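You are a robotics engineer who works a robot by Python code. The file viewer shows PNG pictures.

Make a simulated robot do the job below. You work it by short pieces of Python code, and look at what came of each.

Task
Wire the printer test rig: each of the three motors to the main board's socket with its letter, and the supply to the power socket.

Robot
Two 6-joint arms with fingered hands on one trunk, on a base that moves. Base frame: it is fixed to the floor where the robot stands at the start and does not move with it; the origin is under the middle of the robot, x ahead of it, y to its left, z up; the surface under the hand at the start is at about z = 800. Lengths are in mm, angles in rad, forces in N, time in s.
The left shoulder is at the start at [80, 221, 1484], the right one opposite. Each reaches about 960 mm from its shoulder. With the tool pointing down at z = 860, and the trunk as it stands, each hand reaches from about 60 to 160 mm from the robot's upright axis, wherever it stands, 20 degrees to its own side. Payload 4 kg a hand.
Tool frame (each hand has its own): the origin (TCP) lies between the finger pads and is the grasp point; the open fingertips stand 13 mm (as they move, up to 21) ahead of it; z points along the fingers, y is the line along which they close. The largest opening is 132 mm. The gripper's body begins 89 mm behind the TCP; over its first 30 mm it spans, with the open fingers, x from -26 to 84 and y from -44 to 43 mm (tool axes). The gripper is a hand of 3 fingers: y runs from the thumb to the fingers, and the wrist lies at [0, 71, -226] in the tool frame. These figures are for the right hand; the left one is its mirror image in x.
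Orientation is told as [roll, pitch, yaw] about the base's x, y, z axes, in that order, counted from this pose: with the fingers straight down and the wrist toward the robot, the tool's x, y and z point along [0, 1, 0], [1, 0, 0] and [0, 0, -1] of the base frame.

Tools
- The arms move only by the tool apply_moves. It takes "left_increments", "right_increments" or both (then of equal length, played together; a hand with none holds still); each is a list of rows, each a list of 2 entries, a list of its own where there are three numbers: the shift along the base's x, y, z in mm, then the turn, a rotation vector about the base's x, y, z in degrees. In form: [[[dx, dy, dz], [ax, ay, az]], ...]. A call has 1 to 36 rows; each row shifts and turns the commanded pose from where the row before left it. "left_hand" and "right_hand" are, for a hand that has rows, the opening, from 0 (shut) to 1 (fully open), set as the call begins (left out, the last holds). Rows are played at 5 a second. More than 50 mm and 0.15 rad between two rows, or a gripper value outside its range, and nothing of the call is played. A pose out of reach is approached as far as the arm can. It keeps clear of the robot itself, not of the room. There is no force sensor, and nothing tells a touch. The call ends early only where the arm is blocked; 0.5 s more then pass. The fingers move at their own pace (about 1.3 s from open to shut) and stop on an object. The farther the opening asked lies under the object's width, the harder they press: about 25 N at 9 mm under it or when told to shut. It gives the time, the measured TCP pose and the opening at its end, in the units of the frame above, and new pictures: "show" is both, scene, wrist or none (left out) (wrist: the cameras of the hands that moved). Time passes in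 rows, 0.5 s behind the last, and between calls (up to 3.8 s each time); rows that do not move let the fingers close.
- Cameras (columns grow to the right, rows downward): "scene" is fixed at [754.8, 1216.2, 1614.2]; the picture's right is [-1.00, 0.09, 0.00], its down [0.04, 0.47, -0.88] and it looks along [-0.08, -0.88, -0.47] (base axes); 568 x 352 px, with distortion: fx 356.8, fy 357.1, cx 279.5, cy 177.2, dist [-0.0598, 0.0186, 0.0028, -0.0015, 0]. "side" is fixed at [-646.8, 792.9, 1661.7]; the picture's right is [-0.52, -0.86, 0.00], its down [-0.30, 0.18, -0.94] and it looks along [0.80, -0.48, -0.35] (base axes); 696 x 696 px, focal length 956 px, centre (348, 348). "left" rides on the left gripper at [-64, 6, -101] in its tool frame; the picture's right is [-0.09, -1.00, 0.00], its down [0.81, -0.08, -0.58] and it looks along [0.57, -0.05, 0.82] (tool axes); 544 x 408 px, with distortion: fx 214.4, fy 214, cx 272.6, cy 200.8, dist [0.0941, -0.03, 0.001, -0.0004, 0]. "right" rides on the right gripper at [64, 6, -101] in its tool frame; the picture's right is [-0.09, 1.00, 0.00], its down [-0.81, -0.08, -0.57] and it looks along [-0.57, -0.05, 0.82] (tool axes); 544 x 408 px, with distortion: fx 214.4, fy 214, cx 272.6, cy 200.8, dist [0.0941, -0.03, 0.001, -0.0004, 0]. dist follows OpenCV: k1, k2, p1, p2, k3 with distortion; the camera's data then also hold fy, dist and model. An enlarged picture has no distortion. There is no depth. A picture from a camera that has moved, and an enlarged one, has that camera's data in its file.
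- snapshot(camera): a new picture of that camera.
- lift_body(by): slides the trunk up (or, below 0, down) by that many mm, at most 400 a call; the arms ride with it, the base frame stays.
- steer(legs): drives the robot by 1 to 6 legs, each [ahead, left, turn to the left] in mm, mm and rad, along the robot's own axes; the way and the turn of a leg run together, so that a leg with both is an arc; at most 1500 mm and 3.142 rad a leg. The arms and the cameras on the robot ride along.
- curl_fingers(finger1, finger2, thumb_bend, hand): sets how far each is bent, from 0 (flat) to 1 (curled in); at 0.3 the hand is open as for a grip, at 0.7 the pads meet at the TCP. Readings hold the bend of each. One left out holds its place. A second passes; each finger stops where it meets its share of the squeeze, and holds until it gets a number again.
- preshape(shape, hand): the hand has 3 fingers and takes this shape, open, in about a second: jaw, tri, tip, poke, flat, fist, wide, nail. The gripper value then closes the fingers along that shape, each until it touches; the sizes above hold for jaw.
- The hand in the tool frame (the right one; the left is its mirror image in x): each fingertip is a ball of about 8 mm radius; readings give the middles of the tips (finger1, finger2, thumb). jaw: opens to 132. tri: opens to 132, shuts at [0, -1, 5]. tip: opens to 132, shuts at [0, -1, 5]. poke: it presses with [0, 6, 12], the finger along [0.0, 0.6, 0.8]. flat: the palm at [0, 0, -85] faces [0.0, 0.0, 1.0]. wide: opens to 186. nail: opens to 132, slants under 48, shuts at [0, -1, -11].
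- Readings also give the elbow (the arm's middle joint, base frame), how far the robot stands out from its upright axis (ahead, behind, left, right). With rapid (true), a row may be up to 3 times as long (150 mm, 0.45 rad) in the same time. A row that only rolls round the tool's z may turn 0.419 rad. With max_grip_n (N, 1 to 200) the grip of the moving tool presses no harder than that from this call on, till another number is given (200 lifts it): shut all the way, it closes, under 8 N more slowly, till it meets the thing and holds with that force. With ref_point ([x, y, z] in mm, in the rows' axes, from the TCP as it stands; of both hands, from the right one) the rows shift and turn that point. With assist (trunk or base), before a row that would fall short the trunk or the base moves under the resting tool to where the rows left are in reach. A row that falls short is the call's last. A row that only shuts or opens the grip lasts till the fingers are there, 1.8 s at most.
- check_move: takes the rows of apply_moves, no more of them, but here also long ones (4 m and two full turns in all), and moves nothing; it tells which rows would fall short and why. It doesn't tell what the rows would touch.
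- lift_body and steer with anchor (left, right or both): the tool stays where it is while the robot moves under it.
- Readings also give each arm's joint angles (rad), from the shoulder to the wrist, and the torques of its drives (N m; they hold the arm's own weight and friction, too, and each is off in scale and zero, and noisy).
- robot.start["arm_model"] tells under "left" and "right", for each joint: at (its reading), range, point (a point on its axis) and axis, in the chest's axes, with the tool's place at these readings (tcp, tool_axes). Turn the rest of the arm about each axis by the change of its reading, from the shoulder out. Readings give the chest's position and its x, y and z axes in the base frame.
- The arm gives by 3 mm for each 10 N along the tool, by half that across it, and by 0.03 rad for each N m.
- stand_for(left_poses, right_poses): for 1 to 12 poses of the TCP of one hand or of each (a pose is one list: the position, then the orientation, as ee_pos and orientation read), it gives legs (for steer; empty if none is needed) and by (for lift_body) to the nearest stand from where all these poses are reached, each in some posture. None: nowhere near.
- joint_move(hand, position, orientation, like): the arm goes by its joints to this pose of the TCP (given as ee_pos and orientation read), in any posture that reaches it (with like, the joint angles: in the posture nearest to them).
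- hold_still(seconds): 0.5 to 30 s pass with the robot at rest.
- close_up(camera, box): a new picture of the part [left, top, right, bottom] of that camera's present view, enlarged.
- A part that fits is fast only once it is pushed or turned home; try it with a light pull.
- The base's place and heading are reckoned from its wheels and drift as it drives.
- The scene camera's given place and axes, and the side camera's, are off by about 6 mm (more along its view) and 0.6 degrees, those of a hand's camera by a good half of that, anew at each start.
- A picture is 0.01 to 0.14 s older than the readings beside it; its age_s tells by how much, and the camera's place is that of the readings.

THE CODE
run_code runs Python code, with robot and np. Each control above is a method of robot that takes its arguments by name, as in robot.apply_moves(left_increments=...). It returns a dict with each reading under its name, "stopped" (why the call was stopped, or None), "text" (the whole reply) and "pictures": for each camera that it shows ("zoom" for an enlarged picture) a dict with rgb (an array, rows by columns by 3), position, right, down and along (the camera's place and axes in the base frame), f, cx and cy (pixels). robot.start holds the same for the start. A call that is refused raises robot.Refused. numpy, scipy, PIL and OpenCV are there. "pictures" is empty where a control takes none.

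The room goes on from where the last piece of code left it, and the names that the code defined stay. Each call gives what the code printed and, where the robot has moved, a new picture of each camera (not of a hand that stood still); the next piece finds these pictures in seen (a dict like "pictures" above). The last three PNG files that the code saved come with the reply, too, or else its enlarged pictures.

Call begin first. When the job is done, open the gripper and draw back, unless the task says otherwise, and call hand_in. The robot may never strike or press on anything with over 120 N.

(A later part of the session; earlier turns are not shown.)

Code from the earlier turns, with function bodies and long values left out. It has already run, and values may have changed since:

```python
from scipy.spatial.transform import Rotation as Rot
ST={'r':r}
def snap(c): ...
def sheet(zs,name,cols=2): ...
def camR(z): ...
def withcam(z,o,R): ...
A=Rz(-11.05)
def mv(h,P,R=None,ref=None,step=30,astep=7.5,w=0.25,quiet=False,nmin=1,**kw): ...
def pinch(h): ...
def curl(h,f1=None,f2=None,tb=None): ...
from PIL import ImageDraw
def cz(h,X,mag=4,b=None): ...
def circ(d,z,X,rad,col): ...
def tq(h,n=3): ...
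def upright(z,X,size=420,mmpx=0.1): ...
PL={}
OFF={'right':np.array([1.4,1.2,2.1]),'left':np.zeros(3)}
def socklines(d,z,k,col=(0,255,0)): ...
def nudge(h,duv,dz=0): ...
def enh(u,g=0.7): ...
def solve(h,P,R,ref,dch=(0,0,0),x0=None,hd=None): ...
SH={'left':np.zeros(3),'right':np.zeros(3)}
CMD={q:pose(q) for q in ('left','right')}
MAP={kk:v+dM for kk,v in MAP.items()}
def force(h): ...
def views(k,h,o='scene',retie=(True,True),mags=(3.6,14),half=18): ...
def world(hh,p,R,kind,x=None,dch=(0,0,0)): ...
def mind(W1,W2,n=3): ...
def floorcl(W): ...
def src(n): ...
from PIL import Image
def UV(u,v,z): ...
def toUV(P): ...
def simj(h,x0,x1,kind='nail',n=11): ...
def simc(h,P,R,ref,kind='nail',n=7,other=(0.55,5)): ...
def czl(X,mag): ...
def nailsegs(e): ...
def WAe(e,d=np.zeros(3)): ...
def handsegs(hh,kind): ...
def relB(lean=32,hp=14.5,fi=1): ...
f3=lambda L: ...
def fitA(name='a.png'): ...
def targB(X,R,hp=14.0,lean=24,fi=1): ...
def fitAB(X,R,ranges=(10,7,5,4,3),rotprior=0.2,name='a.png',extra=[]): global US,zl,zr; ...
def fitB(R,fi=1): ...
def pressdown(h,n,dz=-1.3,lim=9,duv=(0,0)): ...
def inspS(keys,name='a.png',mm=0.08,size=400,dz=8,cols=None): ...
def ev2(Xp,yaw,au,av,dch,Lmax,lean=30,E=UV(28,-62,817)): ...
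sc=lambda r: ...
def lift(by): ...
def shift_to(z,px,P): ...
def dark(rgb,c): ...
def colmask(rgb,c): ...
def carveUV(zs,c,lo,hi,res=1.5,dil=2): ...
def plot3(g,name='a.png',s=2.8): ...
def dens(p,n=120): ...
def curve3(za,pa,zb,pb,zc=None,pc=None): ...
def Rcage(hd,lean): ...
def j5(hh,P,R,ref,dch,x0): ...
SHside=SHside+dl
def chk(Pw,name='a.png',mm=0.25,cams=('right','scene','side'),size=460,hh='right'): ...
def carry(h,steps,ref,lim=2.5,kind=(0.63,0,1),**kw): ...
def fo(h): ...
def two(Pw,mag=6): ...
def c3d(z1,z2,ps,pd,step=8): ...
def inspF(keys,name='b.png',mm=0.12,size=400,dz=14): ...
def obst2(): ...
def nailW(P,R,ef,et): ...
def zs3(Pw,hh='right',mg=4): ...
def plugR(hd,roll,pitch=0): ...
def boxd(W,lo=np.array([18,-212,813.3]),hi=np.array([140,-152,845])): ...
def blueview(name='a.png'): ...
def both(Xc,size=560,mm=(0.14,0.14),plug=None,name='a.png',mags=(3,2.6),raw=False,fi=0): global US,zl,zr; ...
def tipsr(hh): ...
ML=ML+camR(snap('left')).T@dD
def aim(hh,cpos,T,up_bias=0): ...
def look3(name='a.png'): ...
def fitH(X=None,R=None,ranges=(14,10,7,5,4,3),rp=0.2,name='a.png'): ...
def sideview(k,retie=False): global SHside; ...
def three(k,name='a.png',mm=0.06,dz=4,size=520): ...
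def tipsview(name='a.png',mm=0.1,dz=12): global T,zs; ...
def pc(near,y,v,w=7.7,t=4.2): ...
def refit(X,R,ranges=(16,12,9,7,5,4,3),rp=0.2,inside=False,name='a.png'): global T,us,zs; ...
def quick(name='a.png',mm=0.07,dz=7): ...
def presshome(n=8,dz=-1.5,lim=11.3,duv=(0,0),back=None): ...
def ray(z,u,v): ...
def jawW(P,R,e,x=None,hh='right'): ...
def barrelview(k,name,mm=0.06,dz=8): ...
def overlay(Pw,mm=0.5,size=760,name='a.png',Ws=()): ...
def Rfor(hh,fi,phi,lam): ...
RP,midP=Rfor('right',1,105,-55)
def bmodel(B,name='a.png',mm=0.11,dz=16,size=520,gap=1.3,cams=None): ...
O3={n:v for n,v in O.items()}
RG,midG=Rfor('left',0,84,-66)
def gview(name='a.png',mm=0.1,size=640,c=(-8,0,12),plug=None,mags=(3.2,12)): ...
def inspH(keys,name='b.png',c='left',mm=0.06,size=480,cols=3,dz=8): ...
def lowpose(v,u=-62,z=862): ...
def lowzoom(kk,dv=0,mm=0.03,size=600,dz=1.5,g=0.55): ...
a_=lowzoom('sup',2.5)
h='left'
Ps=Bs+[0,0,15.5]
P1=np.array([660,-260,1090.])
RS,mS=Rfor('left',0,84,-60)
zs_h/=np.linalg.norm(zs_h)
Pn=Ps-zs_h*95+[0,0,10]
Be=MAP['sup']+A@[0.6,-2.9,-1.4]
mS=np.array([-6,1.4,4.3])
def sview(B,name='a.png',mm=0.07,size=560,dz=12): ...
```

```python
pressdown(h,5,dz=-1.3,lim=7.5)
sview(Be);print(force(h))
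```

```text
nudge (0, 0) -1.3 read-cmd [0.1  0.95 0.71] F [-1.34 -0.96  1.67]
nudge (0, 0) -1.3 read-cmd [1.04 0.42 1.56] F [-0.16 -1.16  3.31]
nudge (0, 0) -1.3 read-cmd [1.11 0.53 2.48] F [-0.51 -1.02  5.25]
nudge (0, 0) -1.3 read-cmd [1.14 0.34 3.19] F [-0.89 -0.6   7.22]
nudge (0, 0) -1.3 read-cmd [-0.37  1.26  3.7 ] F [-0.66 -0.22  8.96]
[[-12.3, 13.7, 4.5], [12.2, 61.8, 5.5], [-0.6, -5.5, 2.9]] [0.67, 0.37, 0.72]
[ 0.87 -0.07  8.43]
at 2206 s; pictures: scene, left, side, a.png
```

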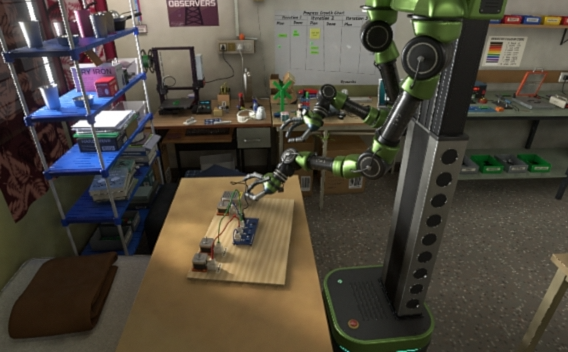

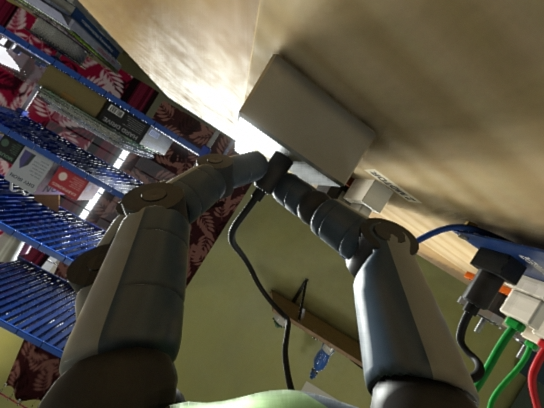

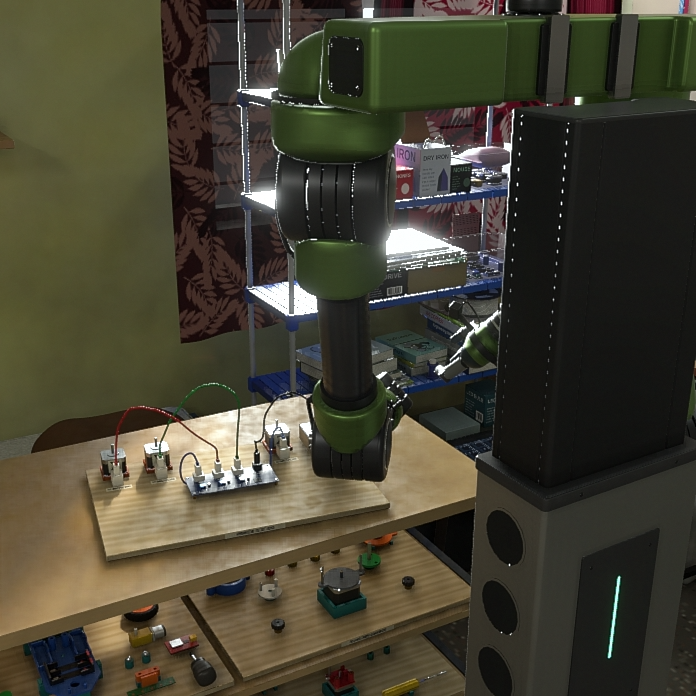

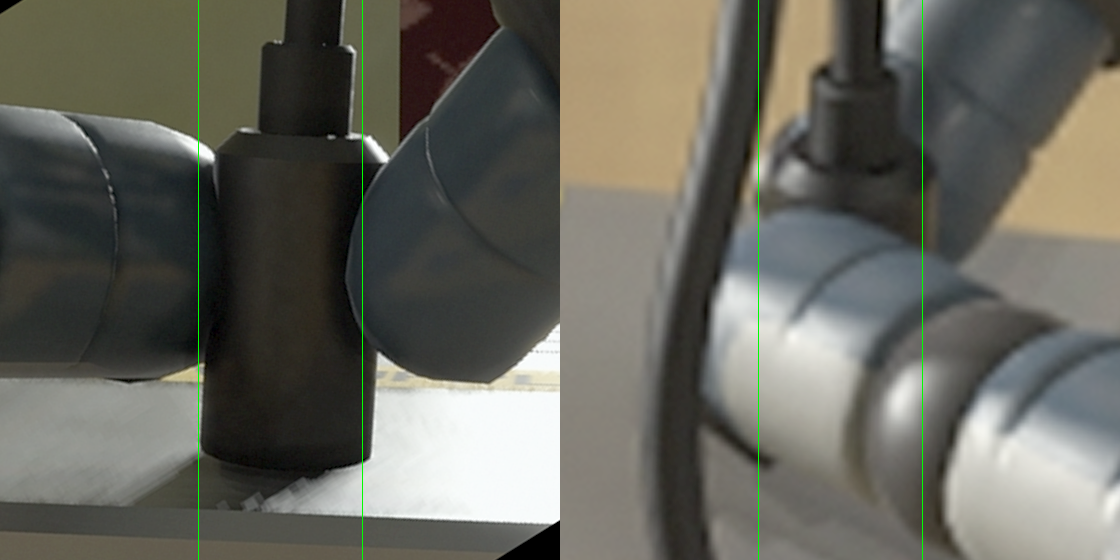

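```python
nudge(h,(0.5,1.2),-0.3)
sview(Be);print(force(h))
```

```text
nudge (0.5, 1.2) -0.3 read-cmd [-0.85  0.48  3.9 ] F [-0.95 -1.09  8.76]
[[-12.6, 14.4, 4.8], [12.2, 61.8, 5.5], [-0.6, -5.5, 2.9]] [0.67, 0.37, 0.72]
[ 0.66 -1.43  7.39]
at 2207 s; pictures: scene, side, a.png
```

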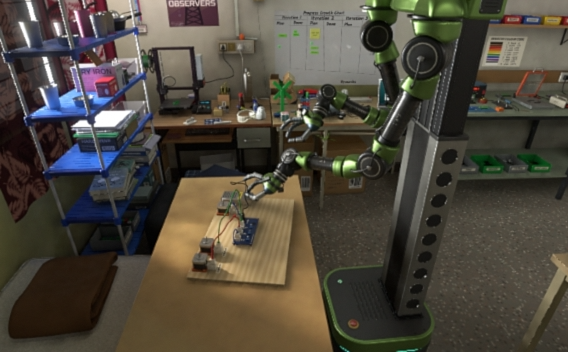

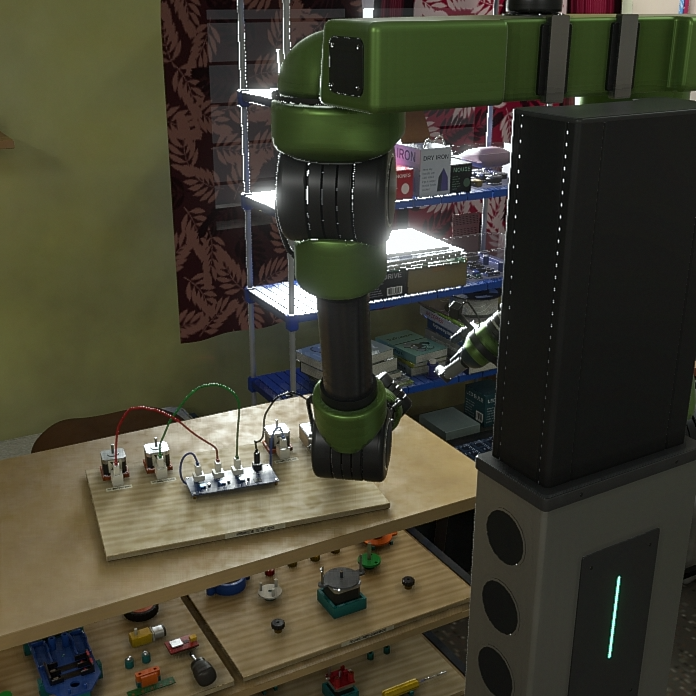

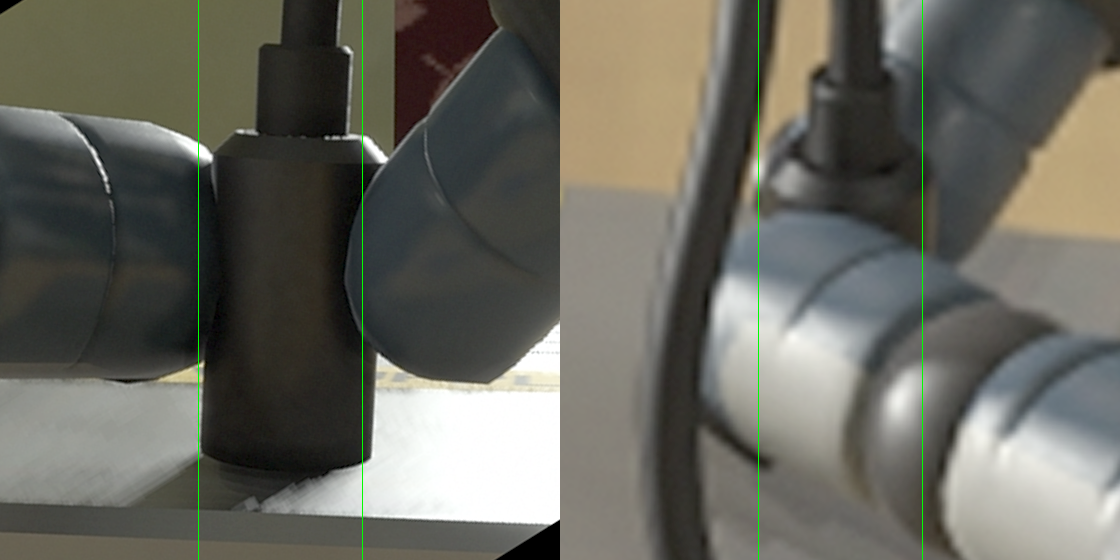

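```python
nudge(h,(0.2,1.5),-0.3)
sview(Be);print(force(h))
```

```text
nudge (0.2, 1.5) -0.3 read-cmd [ 0.26 -1.89  3.87] F [-0.58 -1.49  8.13]
[[-12.6, 14.4, 4.8], [12.2, 61.8, 5.5], [-0.6, -5.5, 2.9]] [0.67, 0.37, 0.72]
[ 1.18 -1.82  6.8 ]
at 2209 s; pictures: scene, side, a.png
```

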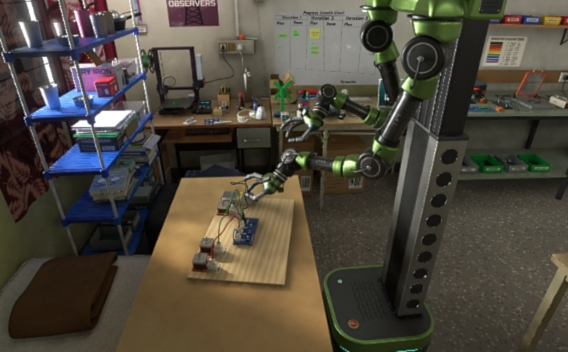

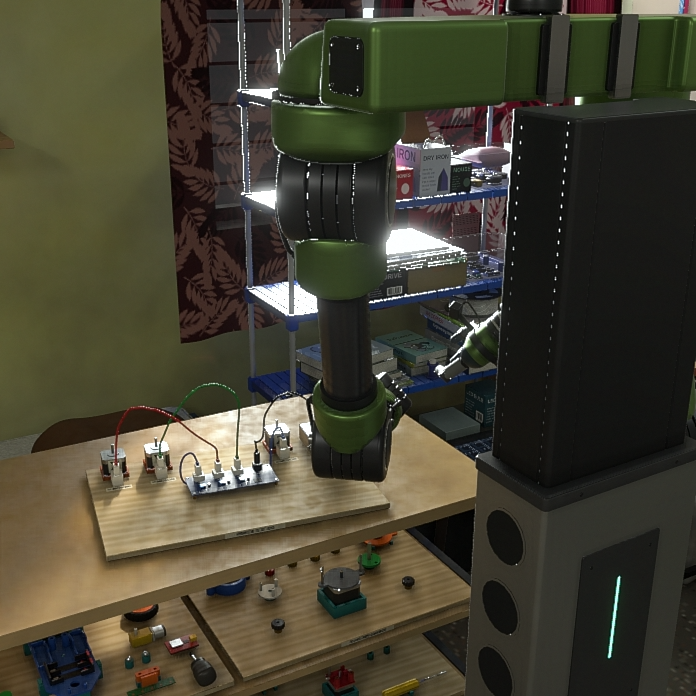

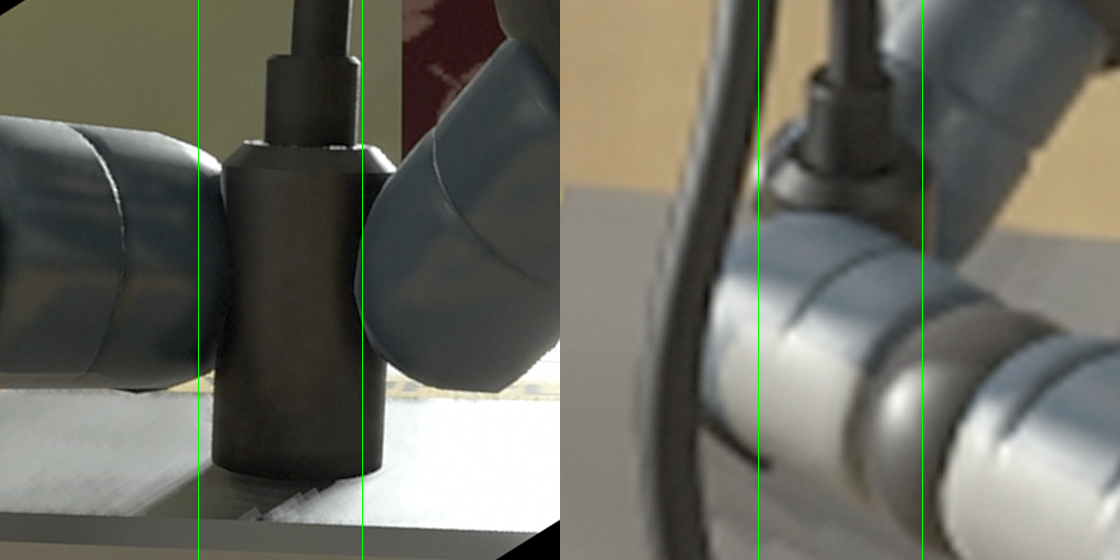

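```python
nudge(h,(0.1,1.4),-0.5)
sview(Be,'b.png')
nudge(h,(0,-1.2),2.5);nudge(h,(0,-1.0),2.2)
curl('left',f1=0.635,tb=0.655)
nudge(h,(-3,0),3.0)
sview(Be,'a.png')
```

```text
nudge (0.1, 1.4) -0.5 read-cmd [ 0.18 -2.88  4.27] F [-1.43 -2.59  8.31]
[[-12.6, 14.4, 4.8], [12.2, 61.8, 5.5], [-0.6, -5.5, 2.9]] [0.67, 0.37, 0.72]
nudge (0, -1.2) 2.5 read-cmd [-1.12  0.28  2.76] F [ 1.41 -3.15  3.85]
nudge (0, -1.0) 2.2 read-cmd [-1.2   1.17  0.85] F [ 2.54 -2.31  0.13]
left tips [[-11.6, 19.6, 5.6], [12.2, 61.8, 5.5], [-1.0, -17.1, 4.2]] [0.63, 0.37, 0.64]
nudge (-3, 0) 3.0 read-cmd [1.23 1.47 0.65] F [ 0.61 -0.11 -0.48]
[[-11.6, 19.6, 5.6], [12.2, 61.8, 5.5], [-1.2, -18.8, 5.1]] [0.63, 0.37, 0.65]
at 2213 s; pictures: scene, left, side, b.png, a.png
```

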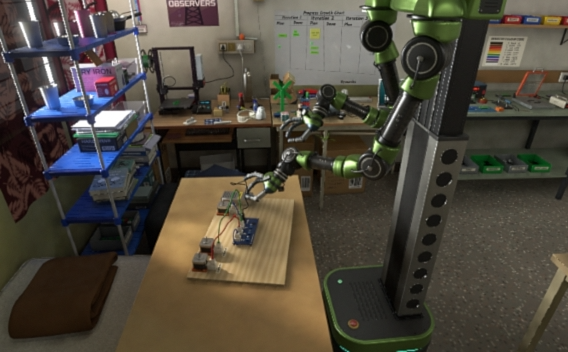

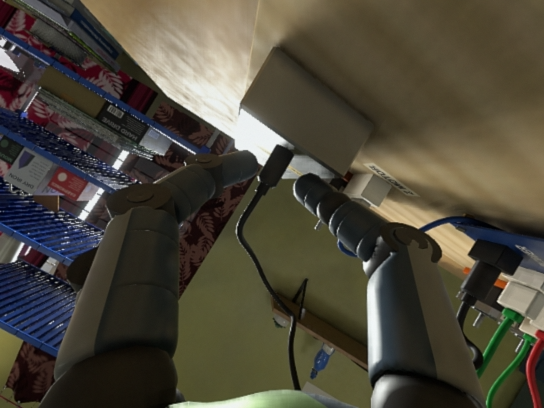

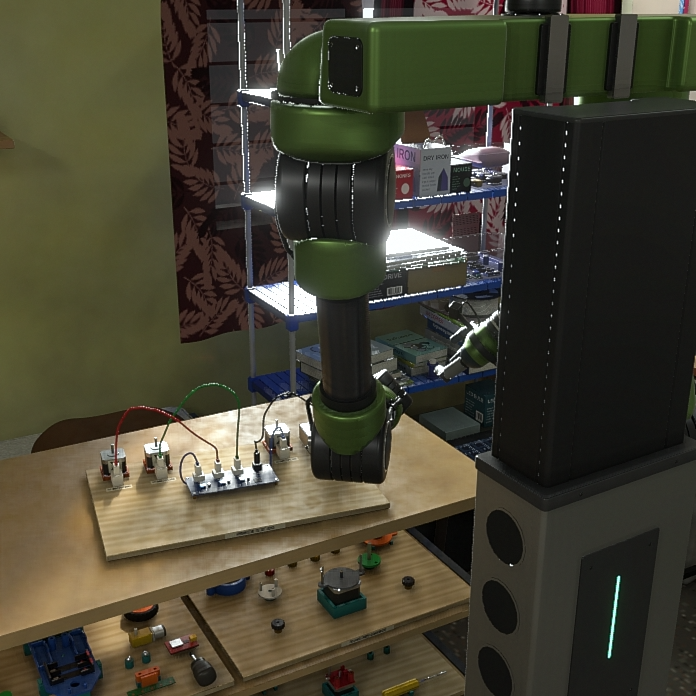

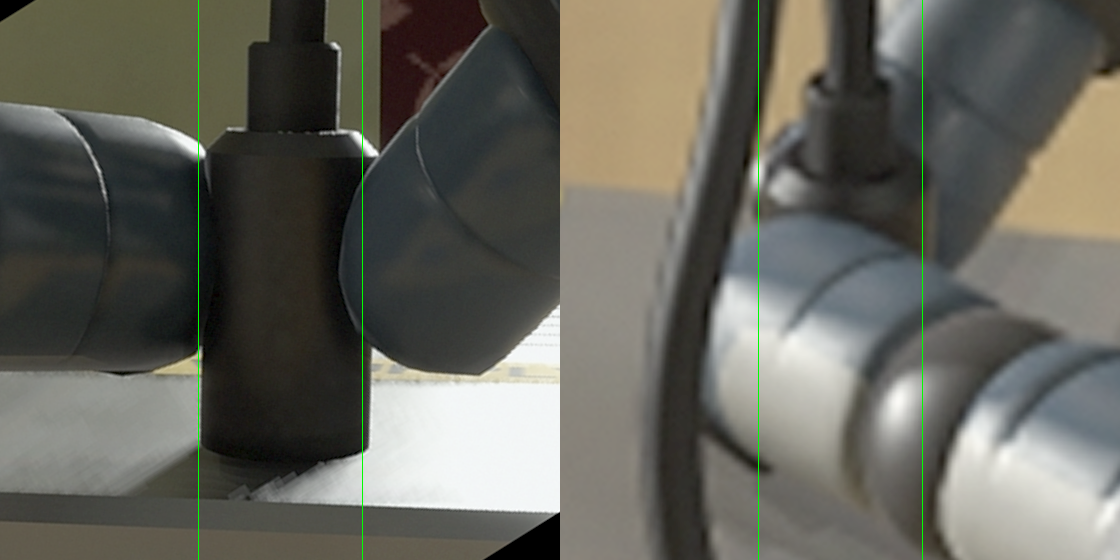

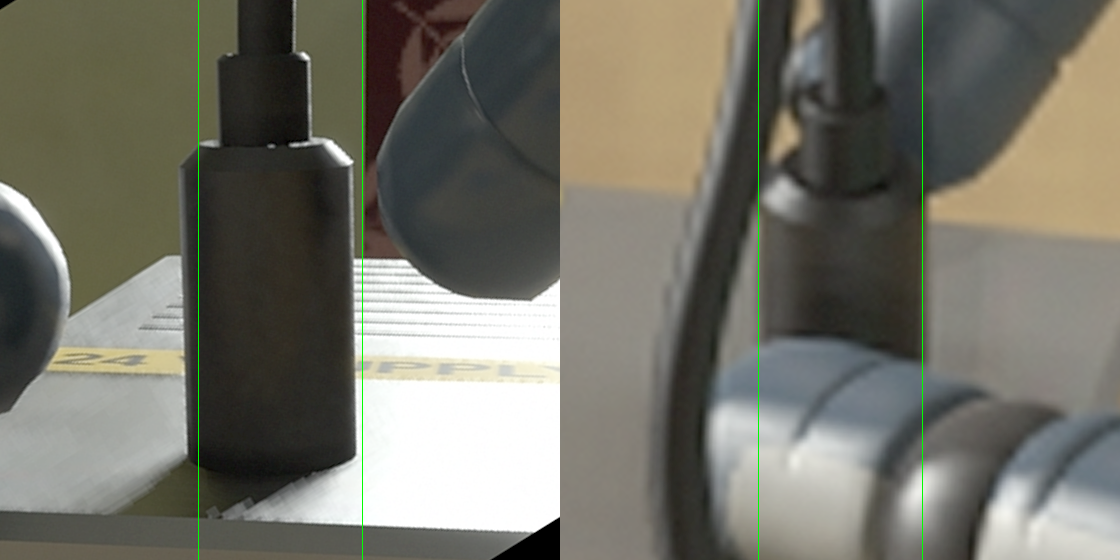

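```python
mv('left',pinch('left')-zs_h*28+[0,0,3],step=8,w=0,quiet=True)
mv('left',Ps-zs_h*95+[0,0,10]-OFF['left'],RS,ref=mS,step=15,quiet=True)
mv('left',lowpose(-125,z=864),RG,ref=midG,step=20)
Image.fromarray(np.hstack([a_,lowzoom('sup',2.5)])).save('a.png')
O5={n:v for n,v in O3.items() if n not in('sockets','bZ')};O5['green']=[(a,b,2.5) for a,b,r in obst2()['green']]
O5['sock']=[(MAP[q]+A@[-4,0,-8],MAP[q]+A@[4,0,-8],8.5) for q in('bX','bY')];O5['bX']=[(MAP['bX']+A@[du,0,0],MAP['bX']+A@[du,0,16],5) for du in(-4,4)]
Pz=MAP['bZ']+A@[0,0.5,14.5];res=[]
for hh in ('left','right'):
 for fi in (0,1):
  for phi in (80,85,90,95,100,260,265,270,275,280):
   for lam in (-68,-62,-55,-45,45,55,62,68):
    R_,m_=Rfor(hh,fi,phi,lam)
    if (A.T@R_[:,2])[0]<0: continue
    z_=R_[:,2]*[1,1,0];z_/=np.linalg.norm(z_)
    for idle in (0.63,0.55,0.45,0.3,0.15):
        W0=world(hh,Pz-R_@m_,R_,(idle,4,fi))
        if floorcl(W0)[0]<10: continue
        cs=[]
        for back,e in ((0,0),(0,3),(15,3),(35,3)):
            c=mind(world(hh,Pz-R_@m_-z_*back+[0,0,back*0.1],R_,(idle,e,fi)),O5,1)[0];cs.append((float(c[0]),)+c[1:]+(back,e))
        res.append((min(cs)[0],hh,fi,phi,lam,idle,sorted(cs)[:2],float(floorcl(W0)[0])))
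for r in sorted(res,reverse=True)[:24]:print(r)
```

```text
left pinch [683.59  46.66 873.08] read-cmd [-0.98 -0.    1.83] q [-0.719, -0.169, 0.0, 1.621, -0.892, -1.18, -0.035]
(3.9, 'right', 0, 260, 55, 0.45, [(3.9, 'th', 'blueloop', 0, 0), (5.3, 'th', 'pcb', 0, 3)], 23.6)
(3.9, 'right', 0, 260, 55, 0.15, [(3.9, 'th', 'blueloop', 0, 0), (5.3, 'th', 'pcb', 0, 3)], 23.6)
(3.9, 'left', 1, 260, 55, 0.45, [(3.9, 'th', 'blueloop', 0, 0), (5.3, 'th', 'pcb', 0, 3)], 23.6)
(3.9, 'left', 1, 260, 55, 0.15, [(3.9, 'th', 'blueloop', 0, 0), (5.3, 'th', 'pcb', 0, 3)], 23.6)
(3.8, 'right', 0, 265, 55, 0.45, [(3.8, 'th', 'blueloop', 0, 0), (4.2, 'th', 'bX', 0, 3)], 23.6)
(3.8, 'right', 0, 265, 55, 0.15, [(3.8, 'th', 'blueloop', 0, 0), (4.2, 'th', 'bX', 0, 3)], 23.6)
(3.8, 'right', 0, 260, 45, 0.45, [(3.8, 'th', 'blueloop', 0, 0), (3.9, 'f2', 'green', 0, 3)], 24.0)
(3.8, 'left', 1, 265, 55, 0.45, [(3.8, 'th', 'blueloop', 0, 0), (4.2, 'th', 'bX', 0, 3)], 23.6)
(3.8, 'left', 1, 265, 55, 0.15, [(3.8, 'th', 'blueloop', 0, 0), (4.2, 'th', 'bX', 0, 3)], 23.6)
(3.7, 'right', 0, 265, 45, 0.45, [(3.7, 'th', 'blueloop', 0, 0), (4.1, 'th', 'bX', 0, 3)], 24.0)
(3.7, 'right', 0, 265, 45, 0.15, [(3.7, 'th', 'blueloop', 0, 0), (3.8, 'f2', 'green', 0, 3)], 24.0)
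(3.6, 'right', 0, 265, 62, 0.45, [(3.6, 'th', 'pcb', 0, 3), (3.8, 'th', 'blueloop', 0, 0)], 22.4)
(3.6, 'right', 0, 265, 62, 0.15, [(3.6, 'th', 'pcb', 0, 3), (3.8, 'th', 'blueloop', 0, 0)], 22.4)
(3.6, 'left', 1, 265, 62, 0.45, [(3.6, 'th', 'pcb', 0, 3), (3.8, 'th', 'blueloop', 0, 0)], 22.4)
(3.6, 'left', 1, 265, 62, 0.15, [(3.6, 'th', 'pcb', 0, 3), (3.8, 'th', 'blueloop', 0, 0)], 22.4)
(3.5, 'left', 1, 260, 45, 0.45, [(3.5, 'cam', 'green', 0, 0), (3.5, 'cam', 'green', 0, 3)], 24.0)
(3.1, 'right', 0, 260, 62, 0.45, [(3.1, 'th', 'pcb', 0, 3), (3.9, 'th', 'blueloop', 0, 0)], 22.4)
(3.1, 'right', 0, 260, 62, 0.15, [(3.1, 'th', 'pcb', 0, 3), (3.9, 'th', 'blueloop', 0, 0)], 22.4)
(3.1, 'left', 1, 260, 62, 0.45, [(3.1, 'th', 'pcb', 0, 3), (3.9, 'th', 'blueloop', 0, 0)], 22.4)
(3.1, 'left', 1, 260, 62, 0.15, [(3.1, 'th', 'pcb', 0, 3), (3.9, 'th', 'blueloop', 0, 0)], 22.4)
(2.7, 'right', 1, 80, -68, 0.3, [(2.7, 'f2', 'blueloop', 0, 0), (3.7, 'f2', 'blueloop', 0, 3)], 20.4)
(2.7, 'right', 1, 80, -68, 0.15, [(2.7, 'f2', 'blueloop', 0, 0), (2.8, 'f1', 'green', 0, 3)], 20.4)
(2.6, 'right', 1, 85, -62, 0.3, [(2.6, 'f2', 'blueloop', 0, 0), (3.5, 'f2', 'blueloop', 0, 3)], 22.4)
(2.6, 'right', 1, 85, -62, 0.15, [(2.6, 'f2', 'blueloop', 0, 0), (3.5, 'f2', 'blueloop', 0, 3)], 22.4)
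at 2217 s; pictures: scene, left, side, a.png
```

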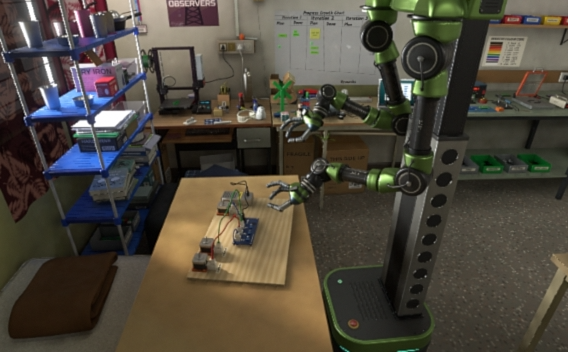

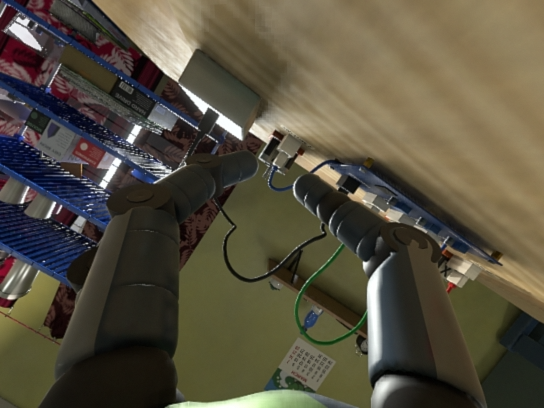

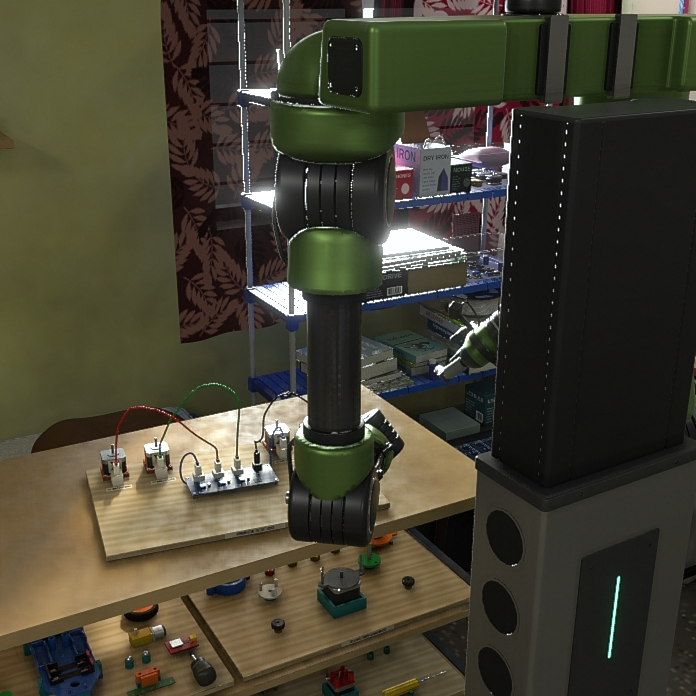

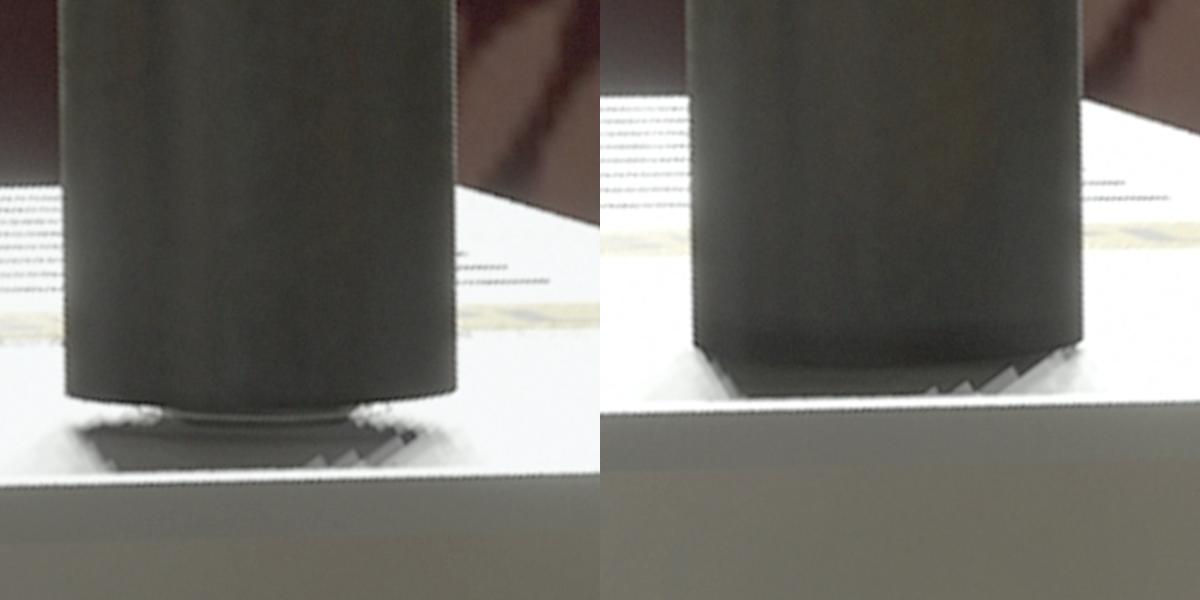

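```python
RZ,mZ_=Rfor('left',1,264,56);zz=RZ[:,2]*[1,1,0];zz/=np.linalg.norm(zz);kindZ=(0.45,3,1)
W=world('left',Pz-RZ@mZ_,RZ,kindZ);print([(float(c[0]),)+c[1:] for c in mind(W,O5,8)])
Q1=UV(-95,90,930);Q2=UV(-85,100,935)
print(simc('left',Q1,RG,midG,(0.38,6,0),4,(0.45,6,1)))
x=solve('left',Q1,RG,midG);rv=Rot.from_matrix(RZ@RG.T).as_rotvec();print(np.degrees(np.linalg.norm(rv)))
for t in np.linspace(0,1,9):
    Rn=Rot.from_rotvec(rv*t).as_matrix()@RG;Pn=Q1+(Q2-Q1)*t;x=solve('left',Pn,Rn,midG,x0=x)
    if x is None: print(t,None);break
    W=world('left',Pn-Rn@midG,Rn,(0.38,6,0),x);print(round(t,2),x.round(2),mind(W,O5,1),floorcl(W))
for back in (80,40,0):
    Pn=Pz-zz*back+[0,0,back*0.15];x=solve('left',Pn,RZ,mZ_,x0=x);W=world('left',Pn-RZ@mZ_,RZ,kindZ,x);print(back,x.round(2),mind(W,O5,2),floorcl(W))
```

```text
[(4.6, 'th', 'bX'), (5.7, 'th', 'pcb'), (6.3, 'f2', 'blueloop'), (6.7, 'th', 'blueloop'), (9.2, 'f1', 'green'), (9.8, 'th', 'red'), (11.6, 'th', 'sock'), (12.4, 'f1', 'blueloop')]
0.33 [-0.5  -0.27  1.76 -0.83 -1.04 -0.22] rig 76.9 ('th', 'black') other 190.9 ('wrist', 'th') floor 59.5 th
0.67 [-0.24 -0.35  1.88 -0.68 -0.89 -0.5 ] rig 79.0 ('f2', 'green') other 259.8 ('wrist', 'th') floor 81.4 th
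1.0 [ 0.06 -0.36  1.96 -0.43 -0.78 -0.88] rig 77.4 ('f2', 'green') other 288.2 ('upper', 'upper') floor 103.2 th
True
118.87243357520433
0.0 [ 0.06 -0.36  1.96 -0.43 -0.78 -0.88] [(np.float64(80.9), 'f2', 'green')] (np.float64(103.2), 'th')
0.12 [ 0.07 -0.34  1.98 -0.29 -0.95 -0.79] [(np.float64(71.7), 'f2', 'green')] (np.float64(97.6), 'th')
0.25 [ 0.1  -0.31  1.99 -0.15 -1.11 -0.68] [(np.float64(66.6), 'f2', 'green')] (np.float64(93.0), 'th')
0.38 [ 0.14 -0.27  1.99 -0.01 -1.26 -0.57] [(np.float64(65.3), 'f2', 'green')] (np.float64(89.5), 'th')
0.5 [ 0.18 -0.24  1.98  0.14 -1.38 -0.44] [(np.float64(67.2), 'f2', 'green')] (np.float64(88.8), 'th')
0.62 [ 0.23 -0.21  1.96  0.29 -1.48 -0.3 ] [(np.float64(70.4), 'f2', 'red')] (np.float64(90.0), 'th')
0.75 [ 0.28 -0.18  1.93  0.45 -1.56 -0.14] [(np.float64(70.2), 'f2', 'red')] (np.float64(92.7), 'th')
0.88 [ 0.32 -0.16  1.9   0.62 -1.61  0.02] [(np.float64(74.5), 'f2', 'red')] (np.float64(97.1), 'th')
1.0 [ 0.36 -0.15  1.86  0.78 -1.63  0.18] [(np.float64(83.0), 'f2', 'red')] (np.float64(102.2), 'th')
80 [ 0.23 -0.08  1.59  0.78 -1.4   0.14] [(np.float64(38.3), 'f2', 'pcb'), (np.float64(39.1), 'th', 'pcb')] (np.float64(36.1), 'th')
40 [ 0.18  0.02  1.47  0.78 -1.34  0.16] [(np.float64(12.4), 'th', 'pcb'), (np.float64(15.8), 'f2', 'pcb')] (np.float64(30.1), 'th')
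0 [ 0.14  0.13  1.32  0.78 -1.29  0.16] [(np.float64(4.6), 'th', 'bX'), (np.float64(5.7), 'th', 'pcb')] (np.float64(24.1), 'th')
at 2217 s; pictures: none, as the robot has not moved
```

```python
k='bZ';h='left'
mv('left',Q1,RG,ref=midG,step=25,quiet=True)
mv('left',Q2,RZ,ref=midG,step=25,astep=6,quiet=True)
curl('left',f1=0.45,f2=0.648,tb=0.672)
OFF['left']=A@np.array([0.8,2.0,0.3])
mv('left',Pz-zz*80+[0,0,25]-OFF['left'],RZ,ref=mZ_,step=20,quiet=True)
mv('left',Pz-zz*26+[0,0,9]-OFF['left'],RZ,ref=mZ_,step=10)
def gview(name='a.png',mm=0.1,size=560,c=(-8,0,12),mags=(3.2,12),fi=1):
    zs=views(k,h,retie=(False,False),mags=mags);p,Rc=CMD[h];T=[p+OFF[h]+Rc@np.array(t) for t in ST['r'][h+'_fingertips']];ims=[];us=[]
    z=cz('side',MAP[k]+[0,0,10]-SHside,min(24,2.0/mm));zs.append(withcam(z,z['position']+SHside,camR(z)))
    for z in zs:
        u=upright(z,MAP[k]+A@np.array(c,float),size,mm);us.append(u);im=Image.fromarray(enh(u,0.75));d=ImageDraw.Draw(im);socklines(d,u,k)
        for i in (fi,2):circ(d,u,T[i],8,(255,255,0))
        ims.append(np.array(im))
    sheet(ims,name,3);print('tips rel slot',[(A.T@(T[i]-MAP[k])).round(1) for i in (fi,2)],ST['r'][h+'_bend']);return us
SH['left']=OFF['left']+camR(snap('left'))@ML
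us=gview(mm=0.14,c=(-10,0,14),mags=(2.3,10))
```

```text
left tips [[-12.1, 49.4, 5.5], [11.9, 20.0, 6.0], [0.1, -14.8, 5.4]] [0.45, 0.63, 0.68]
left pinch [779.5  221.53 855.11] read-cmd [ 0.18 -0.44 -0.08] q [0.164, 0.038, 0.0, 1.466, 0.775, -1.332, 0.182]
tips rel slot [array([-21.4,  20.3,  25.9]), array([-28.3, -14.7,  20.1])] [0.45, 0.63, 0.68]
at 2229 s; pictures: scene, left, side, a.png
```

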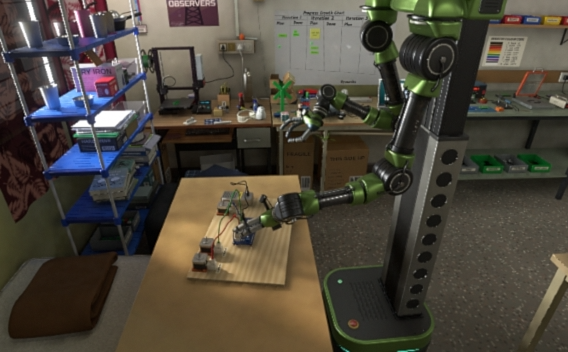

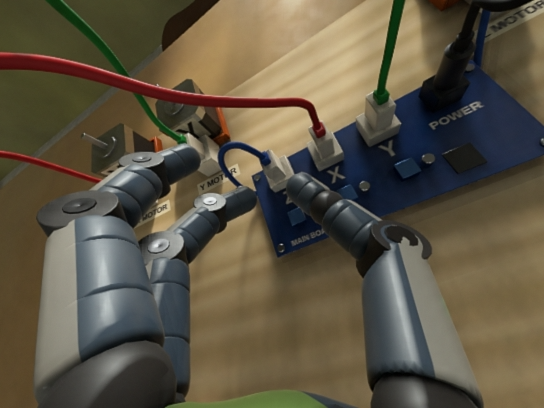

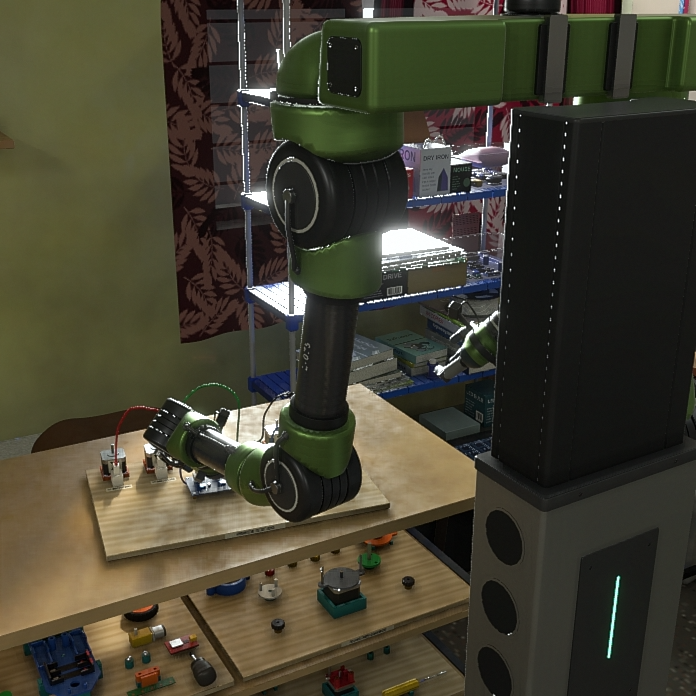

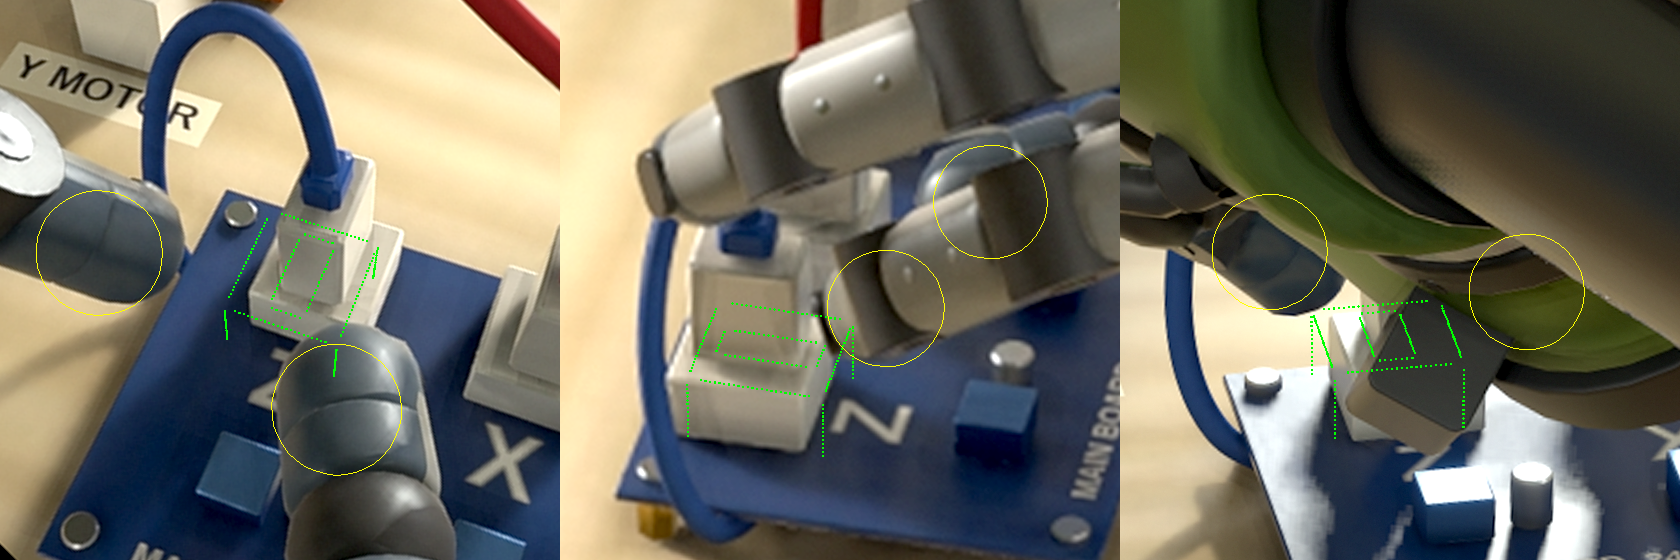

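```python
OFF['left']=OFF['left']+A@[-0.7,0.8,0.4]
SH['left']=SH['left']-3.0*us[0]['right']+1.8*us[0]['down'];SH['scene']=SH['scene']+2.7*us[1]['right']+0.4*us[1]['down']
mz2=np.array([6,1.4,3.8]);Pz=MAP['bZ']+A@[0.1,0.6,14.0]
mv('left',Pz-OFF['left'],RZ,ref=mz2,step=6,w=0)
curl('left',f2=0.668,tb=0.683)
us=gview(mm=0.09,c=(0,0,12),mags=(3.4,14));PL['t0']=tq(h,2)
```

```text
left pinch [805.88 213.98 844.79] read-cmd [ 1.35  0.73 -0.33] q [0.138, 0.115, 0.0, 1.344, 0.782, -1.281, 0.166]
left tips [[-12.1, 49.4, 5.5], [12.2, 15.3, 4.9], [0.2, -13.2, 4.6]] [0.45, 0.66, 0.68]
tips rel slot [array([ 3.1, 15.5, 15.1]), array([ -1.8, -14.8,  11.2])] [0.45, 0.66, 0.68]
at 2232 s; pictures: scene, left, side, a.png
```

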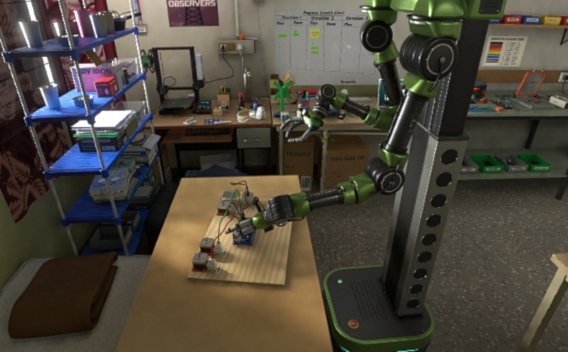

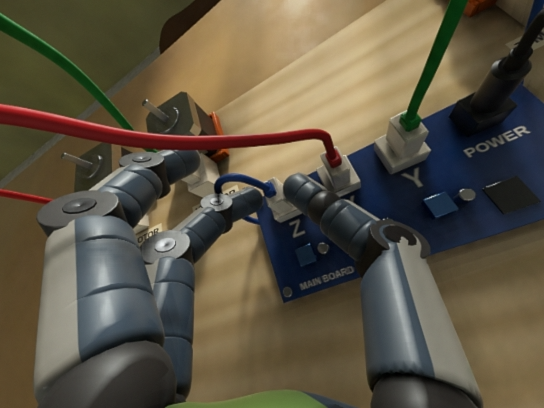

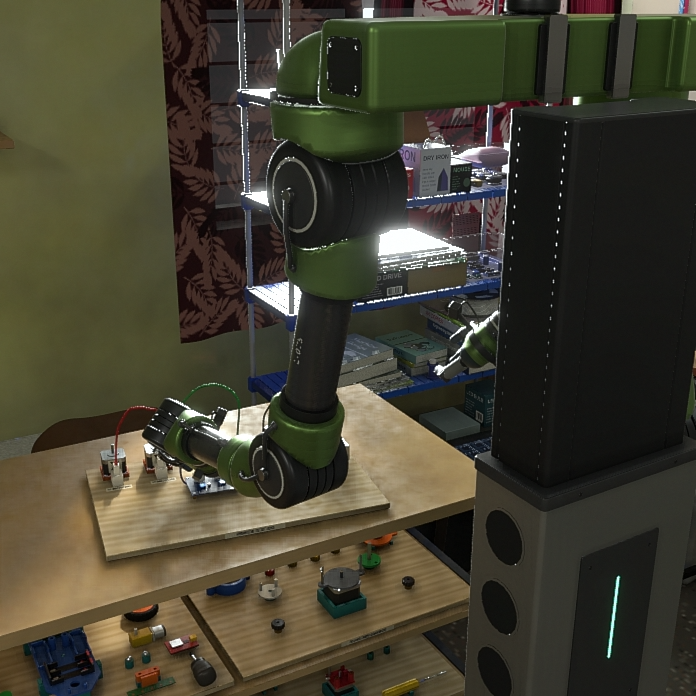

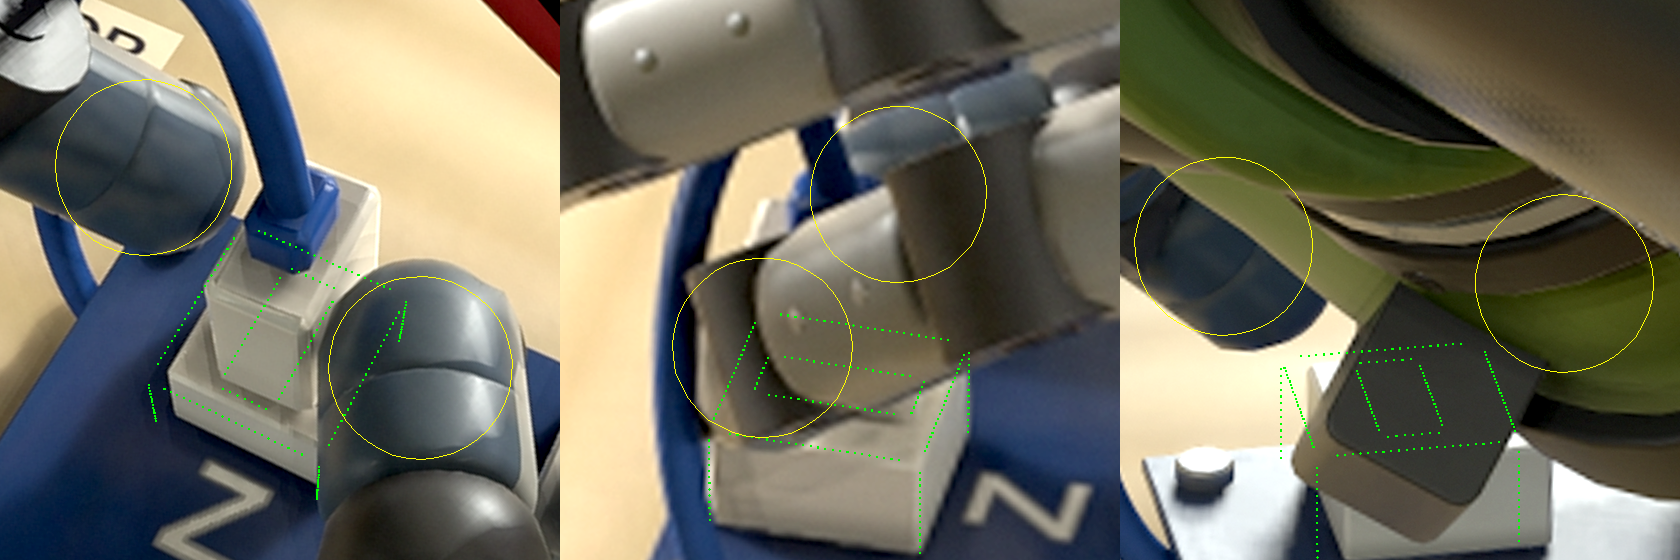

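```python
OFF['left']=OFF['left']+A@[-1.5,1.1,0];SH['left']=SH['left']-1.6*us[0]['right']
nudge(h,(1.3,-1.2),0.5)
curl('left',f2=0.745,tb=0.716)
us=gview(mm=0.09,c=(0,0,12),mags=(3.4,14));print(force(h))
```

```text
nudge (1.3, -1.2) 0.5 read-cmd [-0.32  0.09 -0.93] F [ 2.43 -0.19 -1.67]
left tips [[-12.1, 49.4, 5.5], [11.8, 9.7, 3.7], [-1.0, -8.8, 4.6]] [0.45, 0.69, 0.7]
tips rel slot [array([ 0.2, 10.6, 14.1]), array([  0.1, -11.9,  14.5])] [0.45, 0.69, 0.7]
[ 0.22  0.81 -1.81]
at 2236 s; pictures: scene, left, side, a.png
```

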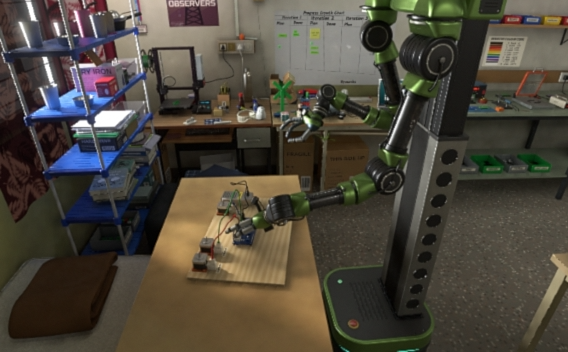

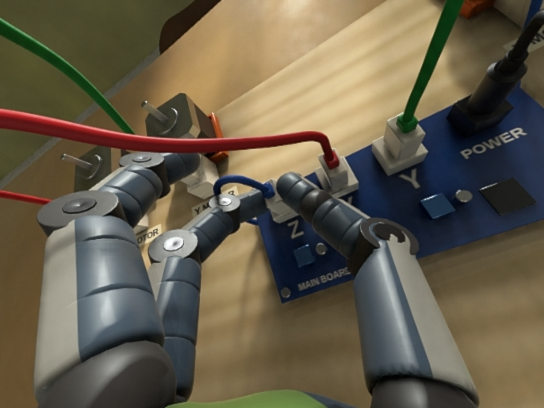

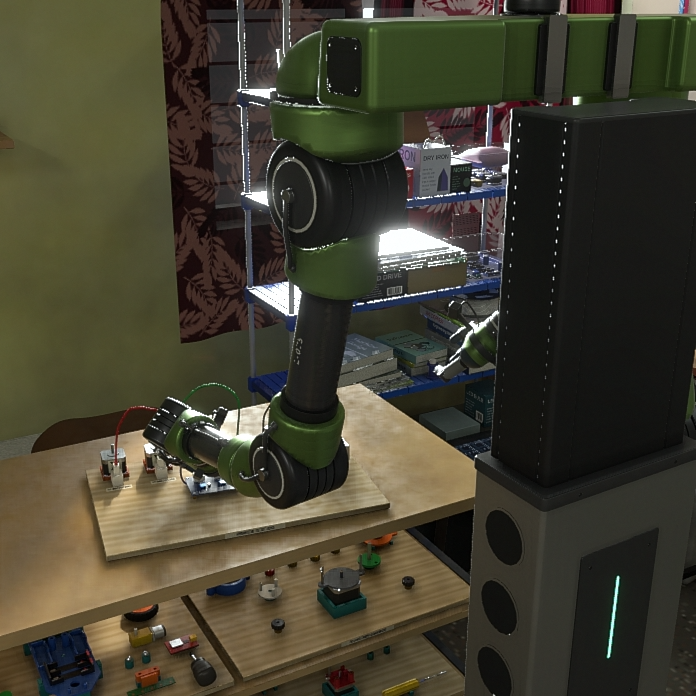

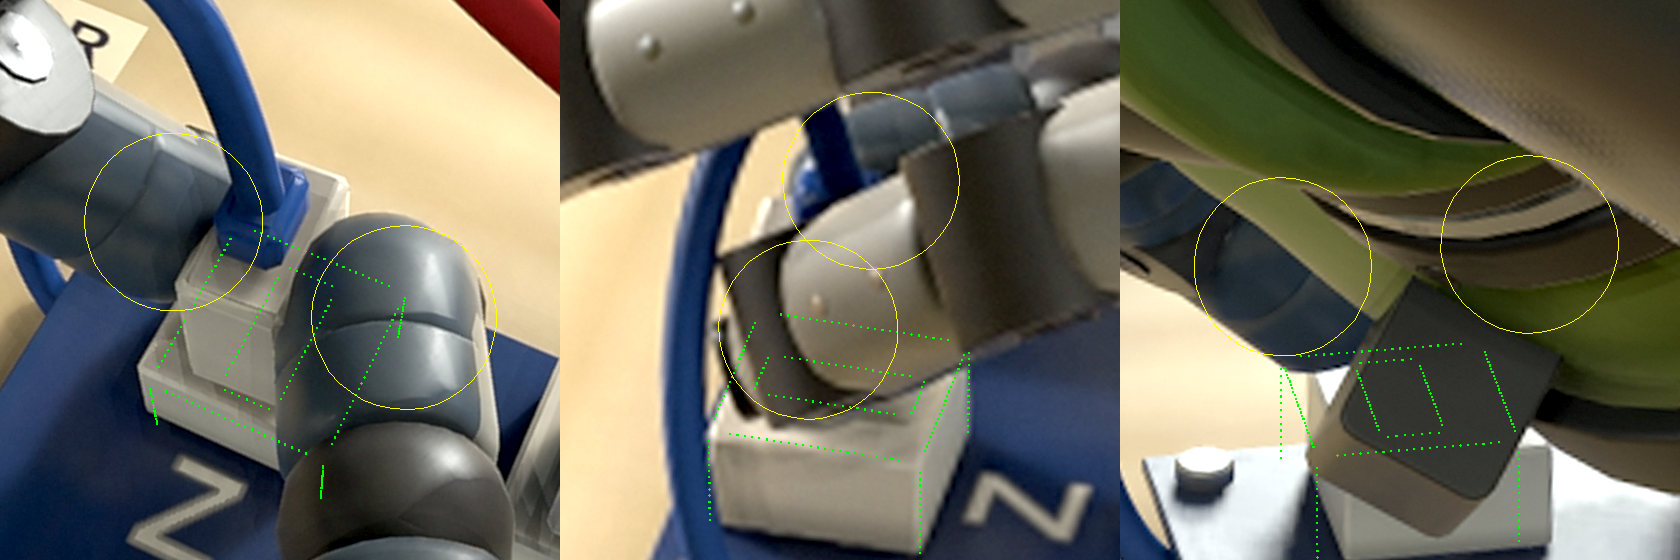

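```python
pressdown(h,5,dz=-1.2,lim=6.5,duv=(0,-0.55))
def zview(name='a.png'):
    z=cz(h,MAP[k]+[0,0,8]-SH[h],4.5);z=withcam(z,z['position']+SH[h],camR(z));u=upright(z,MAP[k]+[0,0,9],700,0.055);Image.fromarray(enh(u,0.85)).save(name);print(ST['r'][h+'_fingertips'],ST['r'][h+'_bend'])
zview();print(force(h))
```

```text
nudge (0, -0.55) -1.2 read-cmd [-0.13  0.26 -0.13] F [-1.85  2.07  1.56]
nudge (0, -0.55) -1.2 read-cmd [-0.11  0.71  1.27] F [-2.52  2.2   2.63]
nudge (0, -0.55) -1.2 read-cmd [-0.25  0.93  1.97] F [-0.19  2.15  2.81]
nudge (0, -0.55) -1.2 read-cmd [-0.65  0.99  1.87] F [-0.74  2.28  5.49]
nudge (0, -0.55) -1.2 read-cmd [-0.63  1.44  2.67] F [-1.51  2.87  7.25]
[[-12.1, 49.4, 5.5], [11.8, 12.9, 4.9], [0.7, -5.5, 2.6]] [0.45, 0.68, 0.71]
[0.47 2.27 6.37]
at 2239 s; pictures: scene, side, a.png
```

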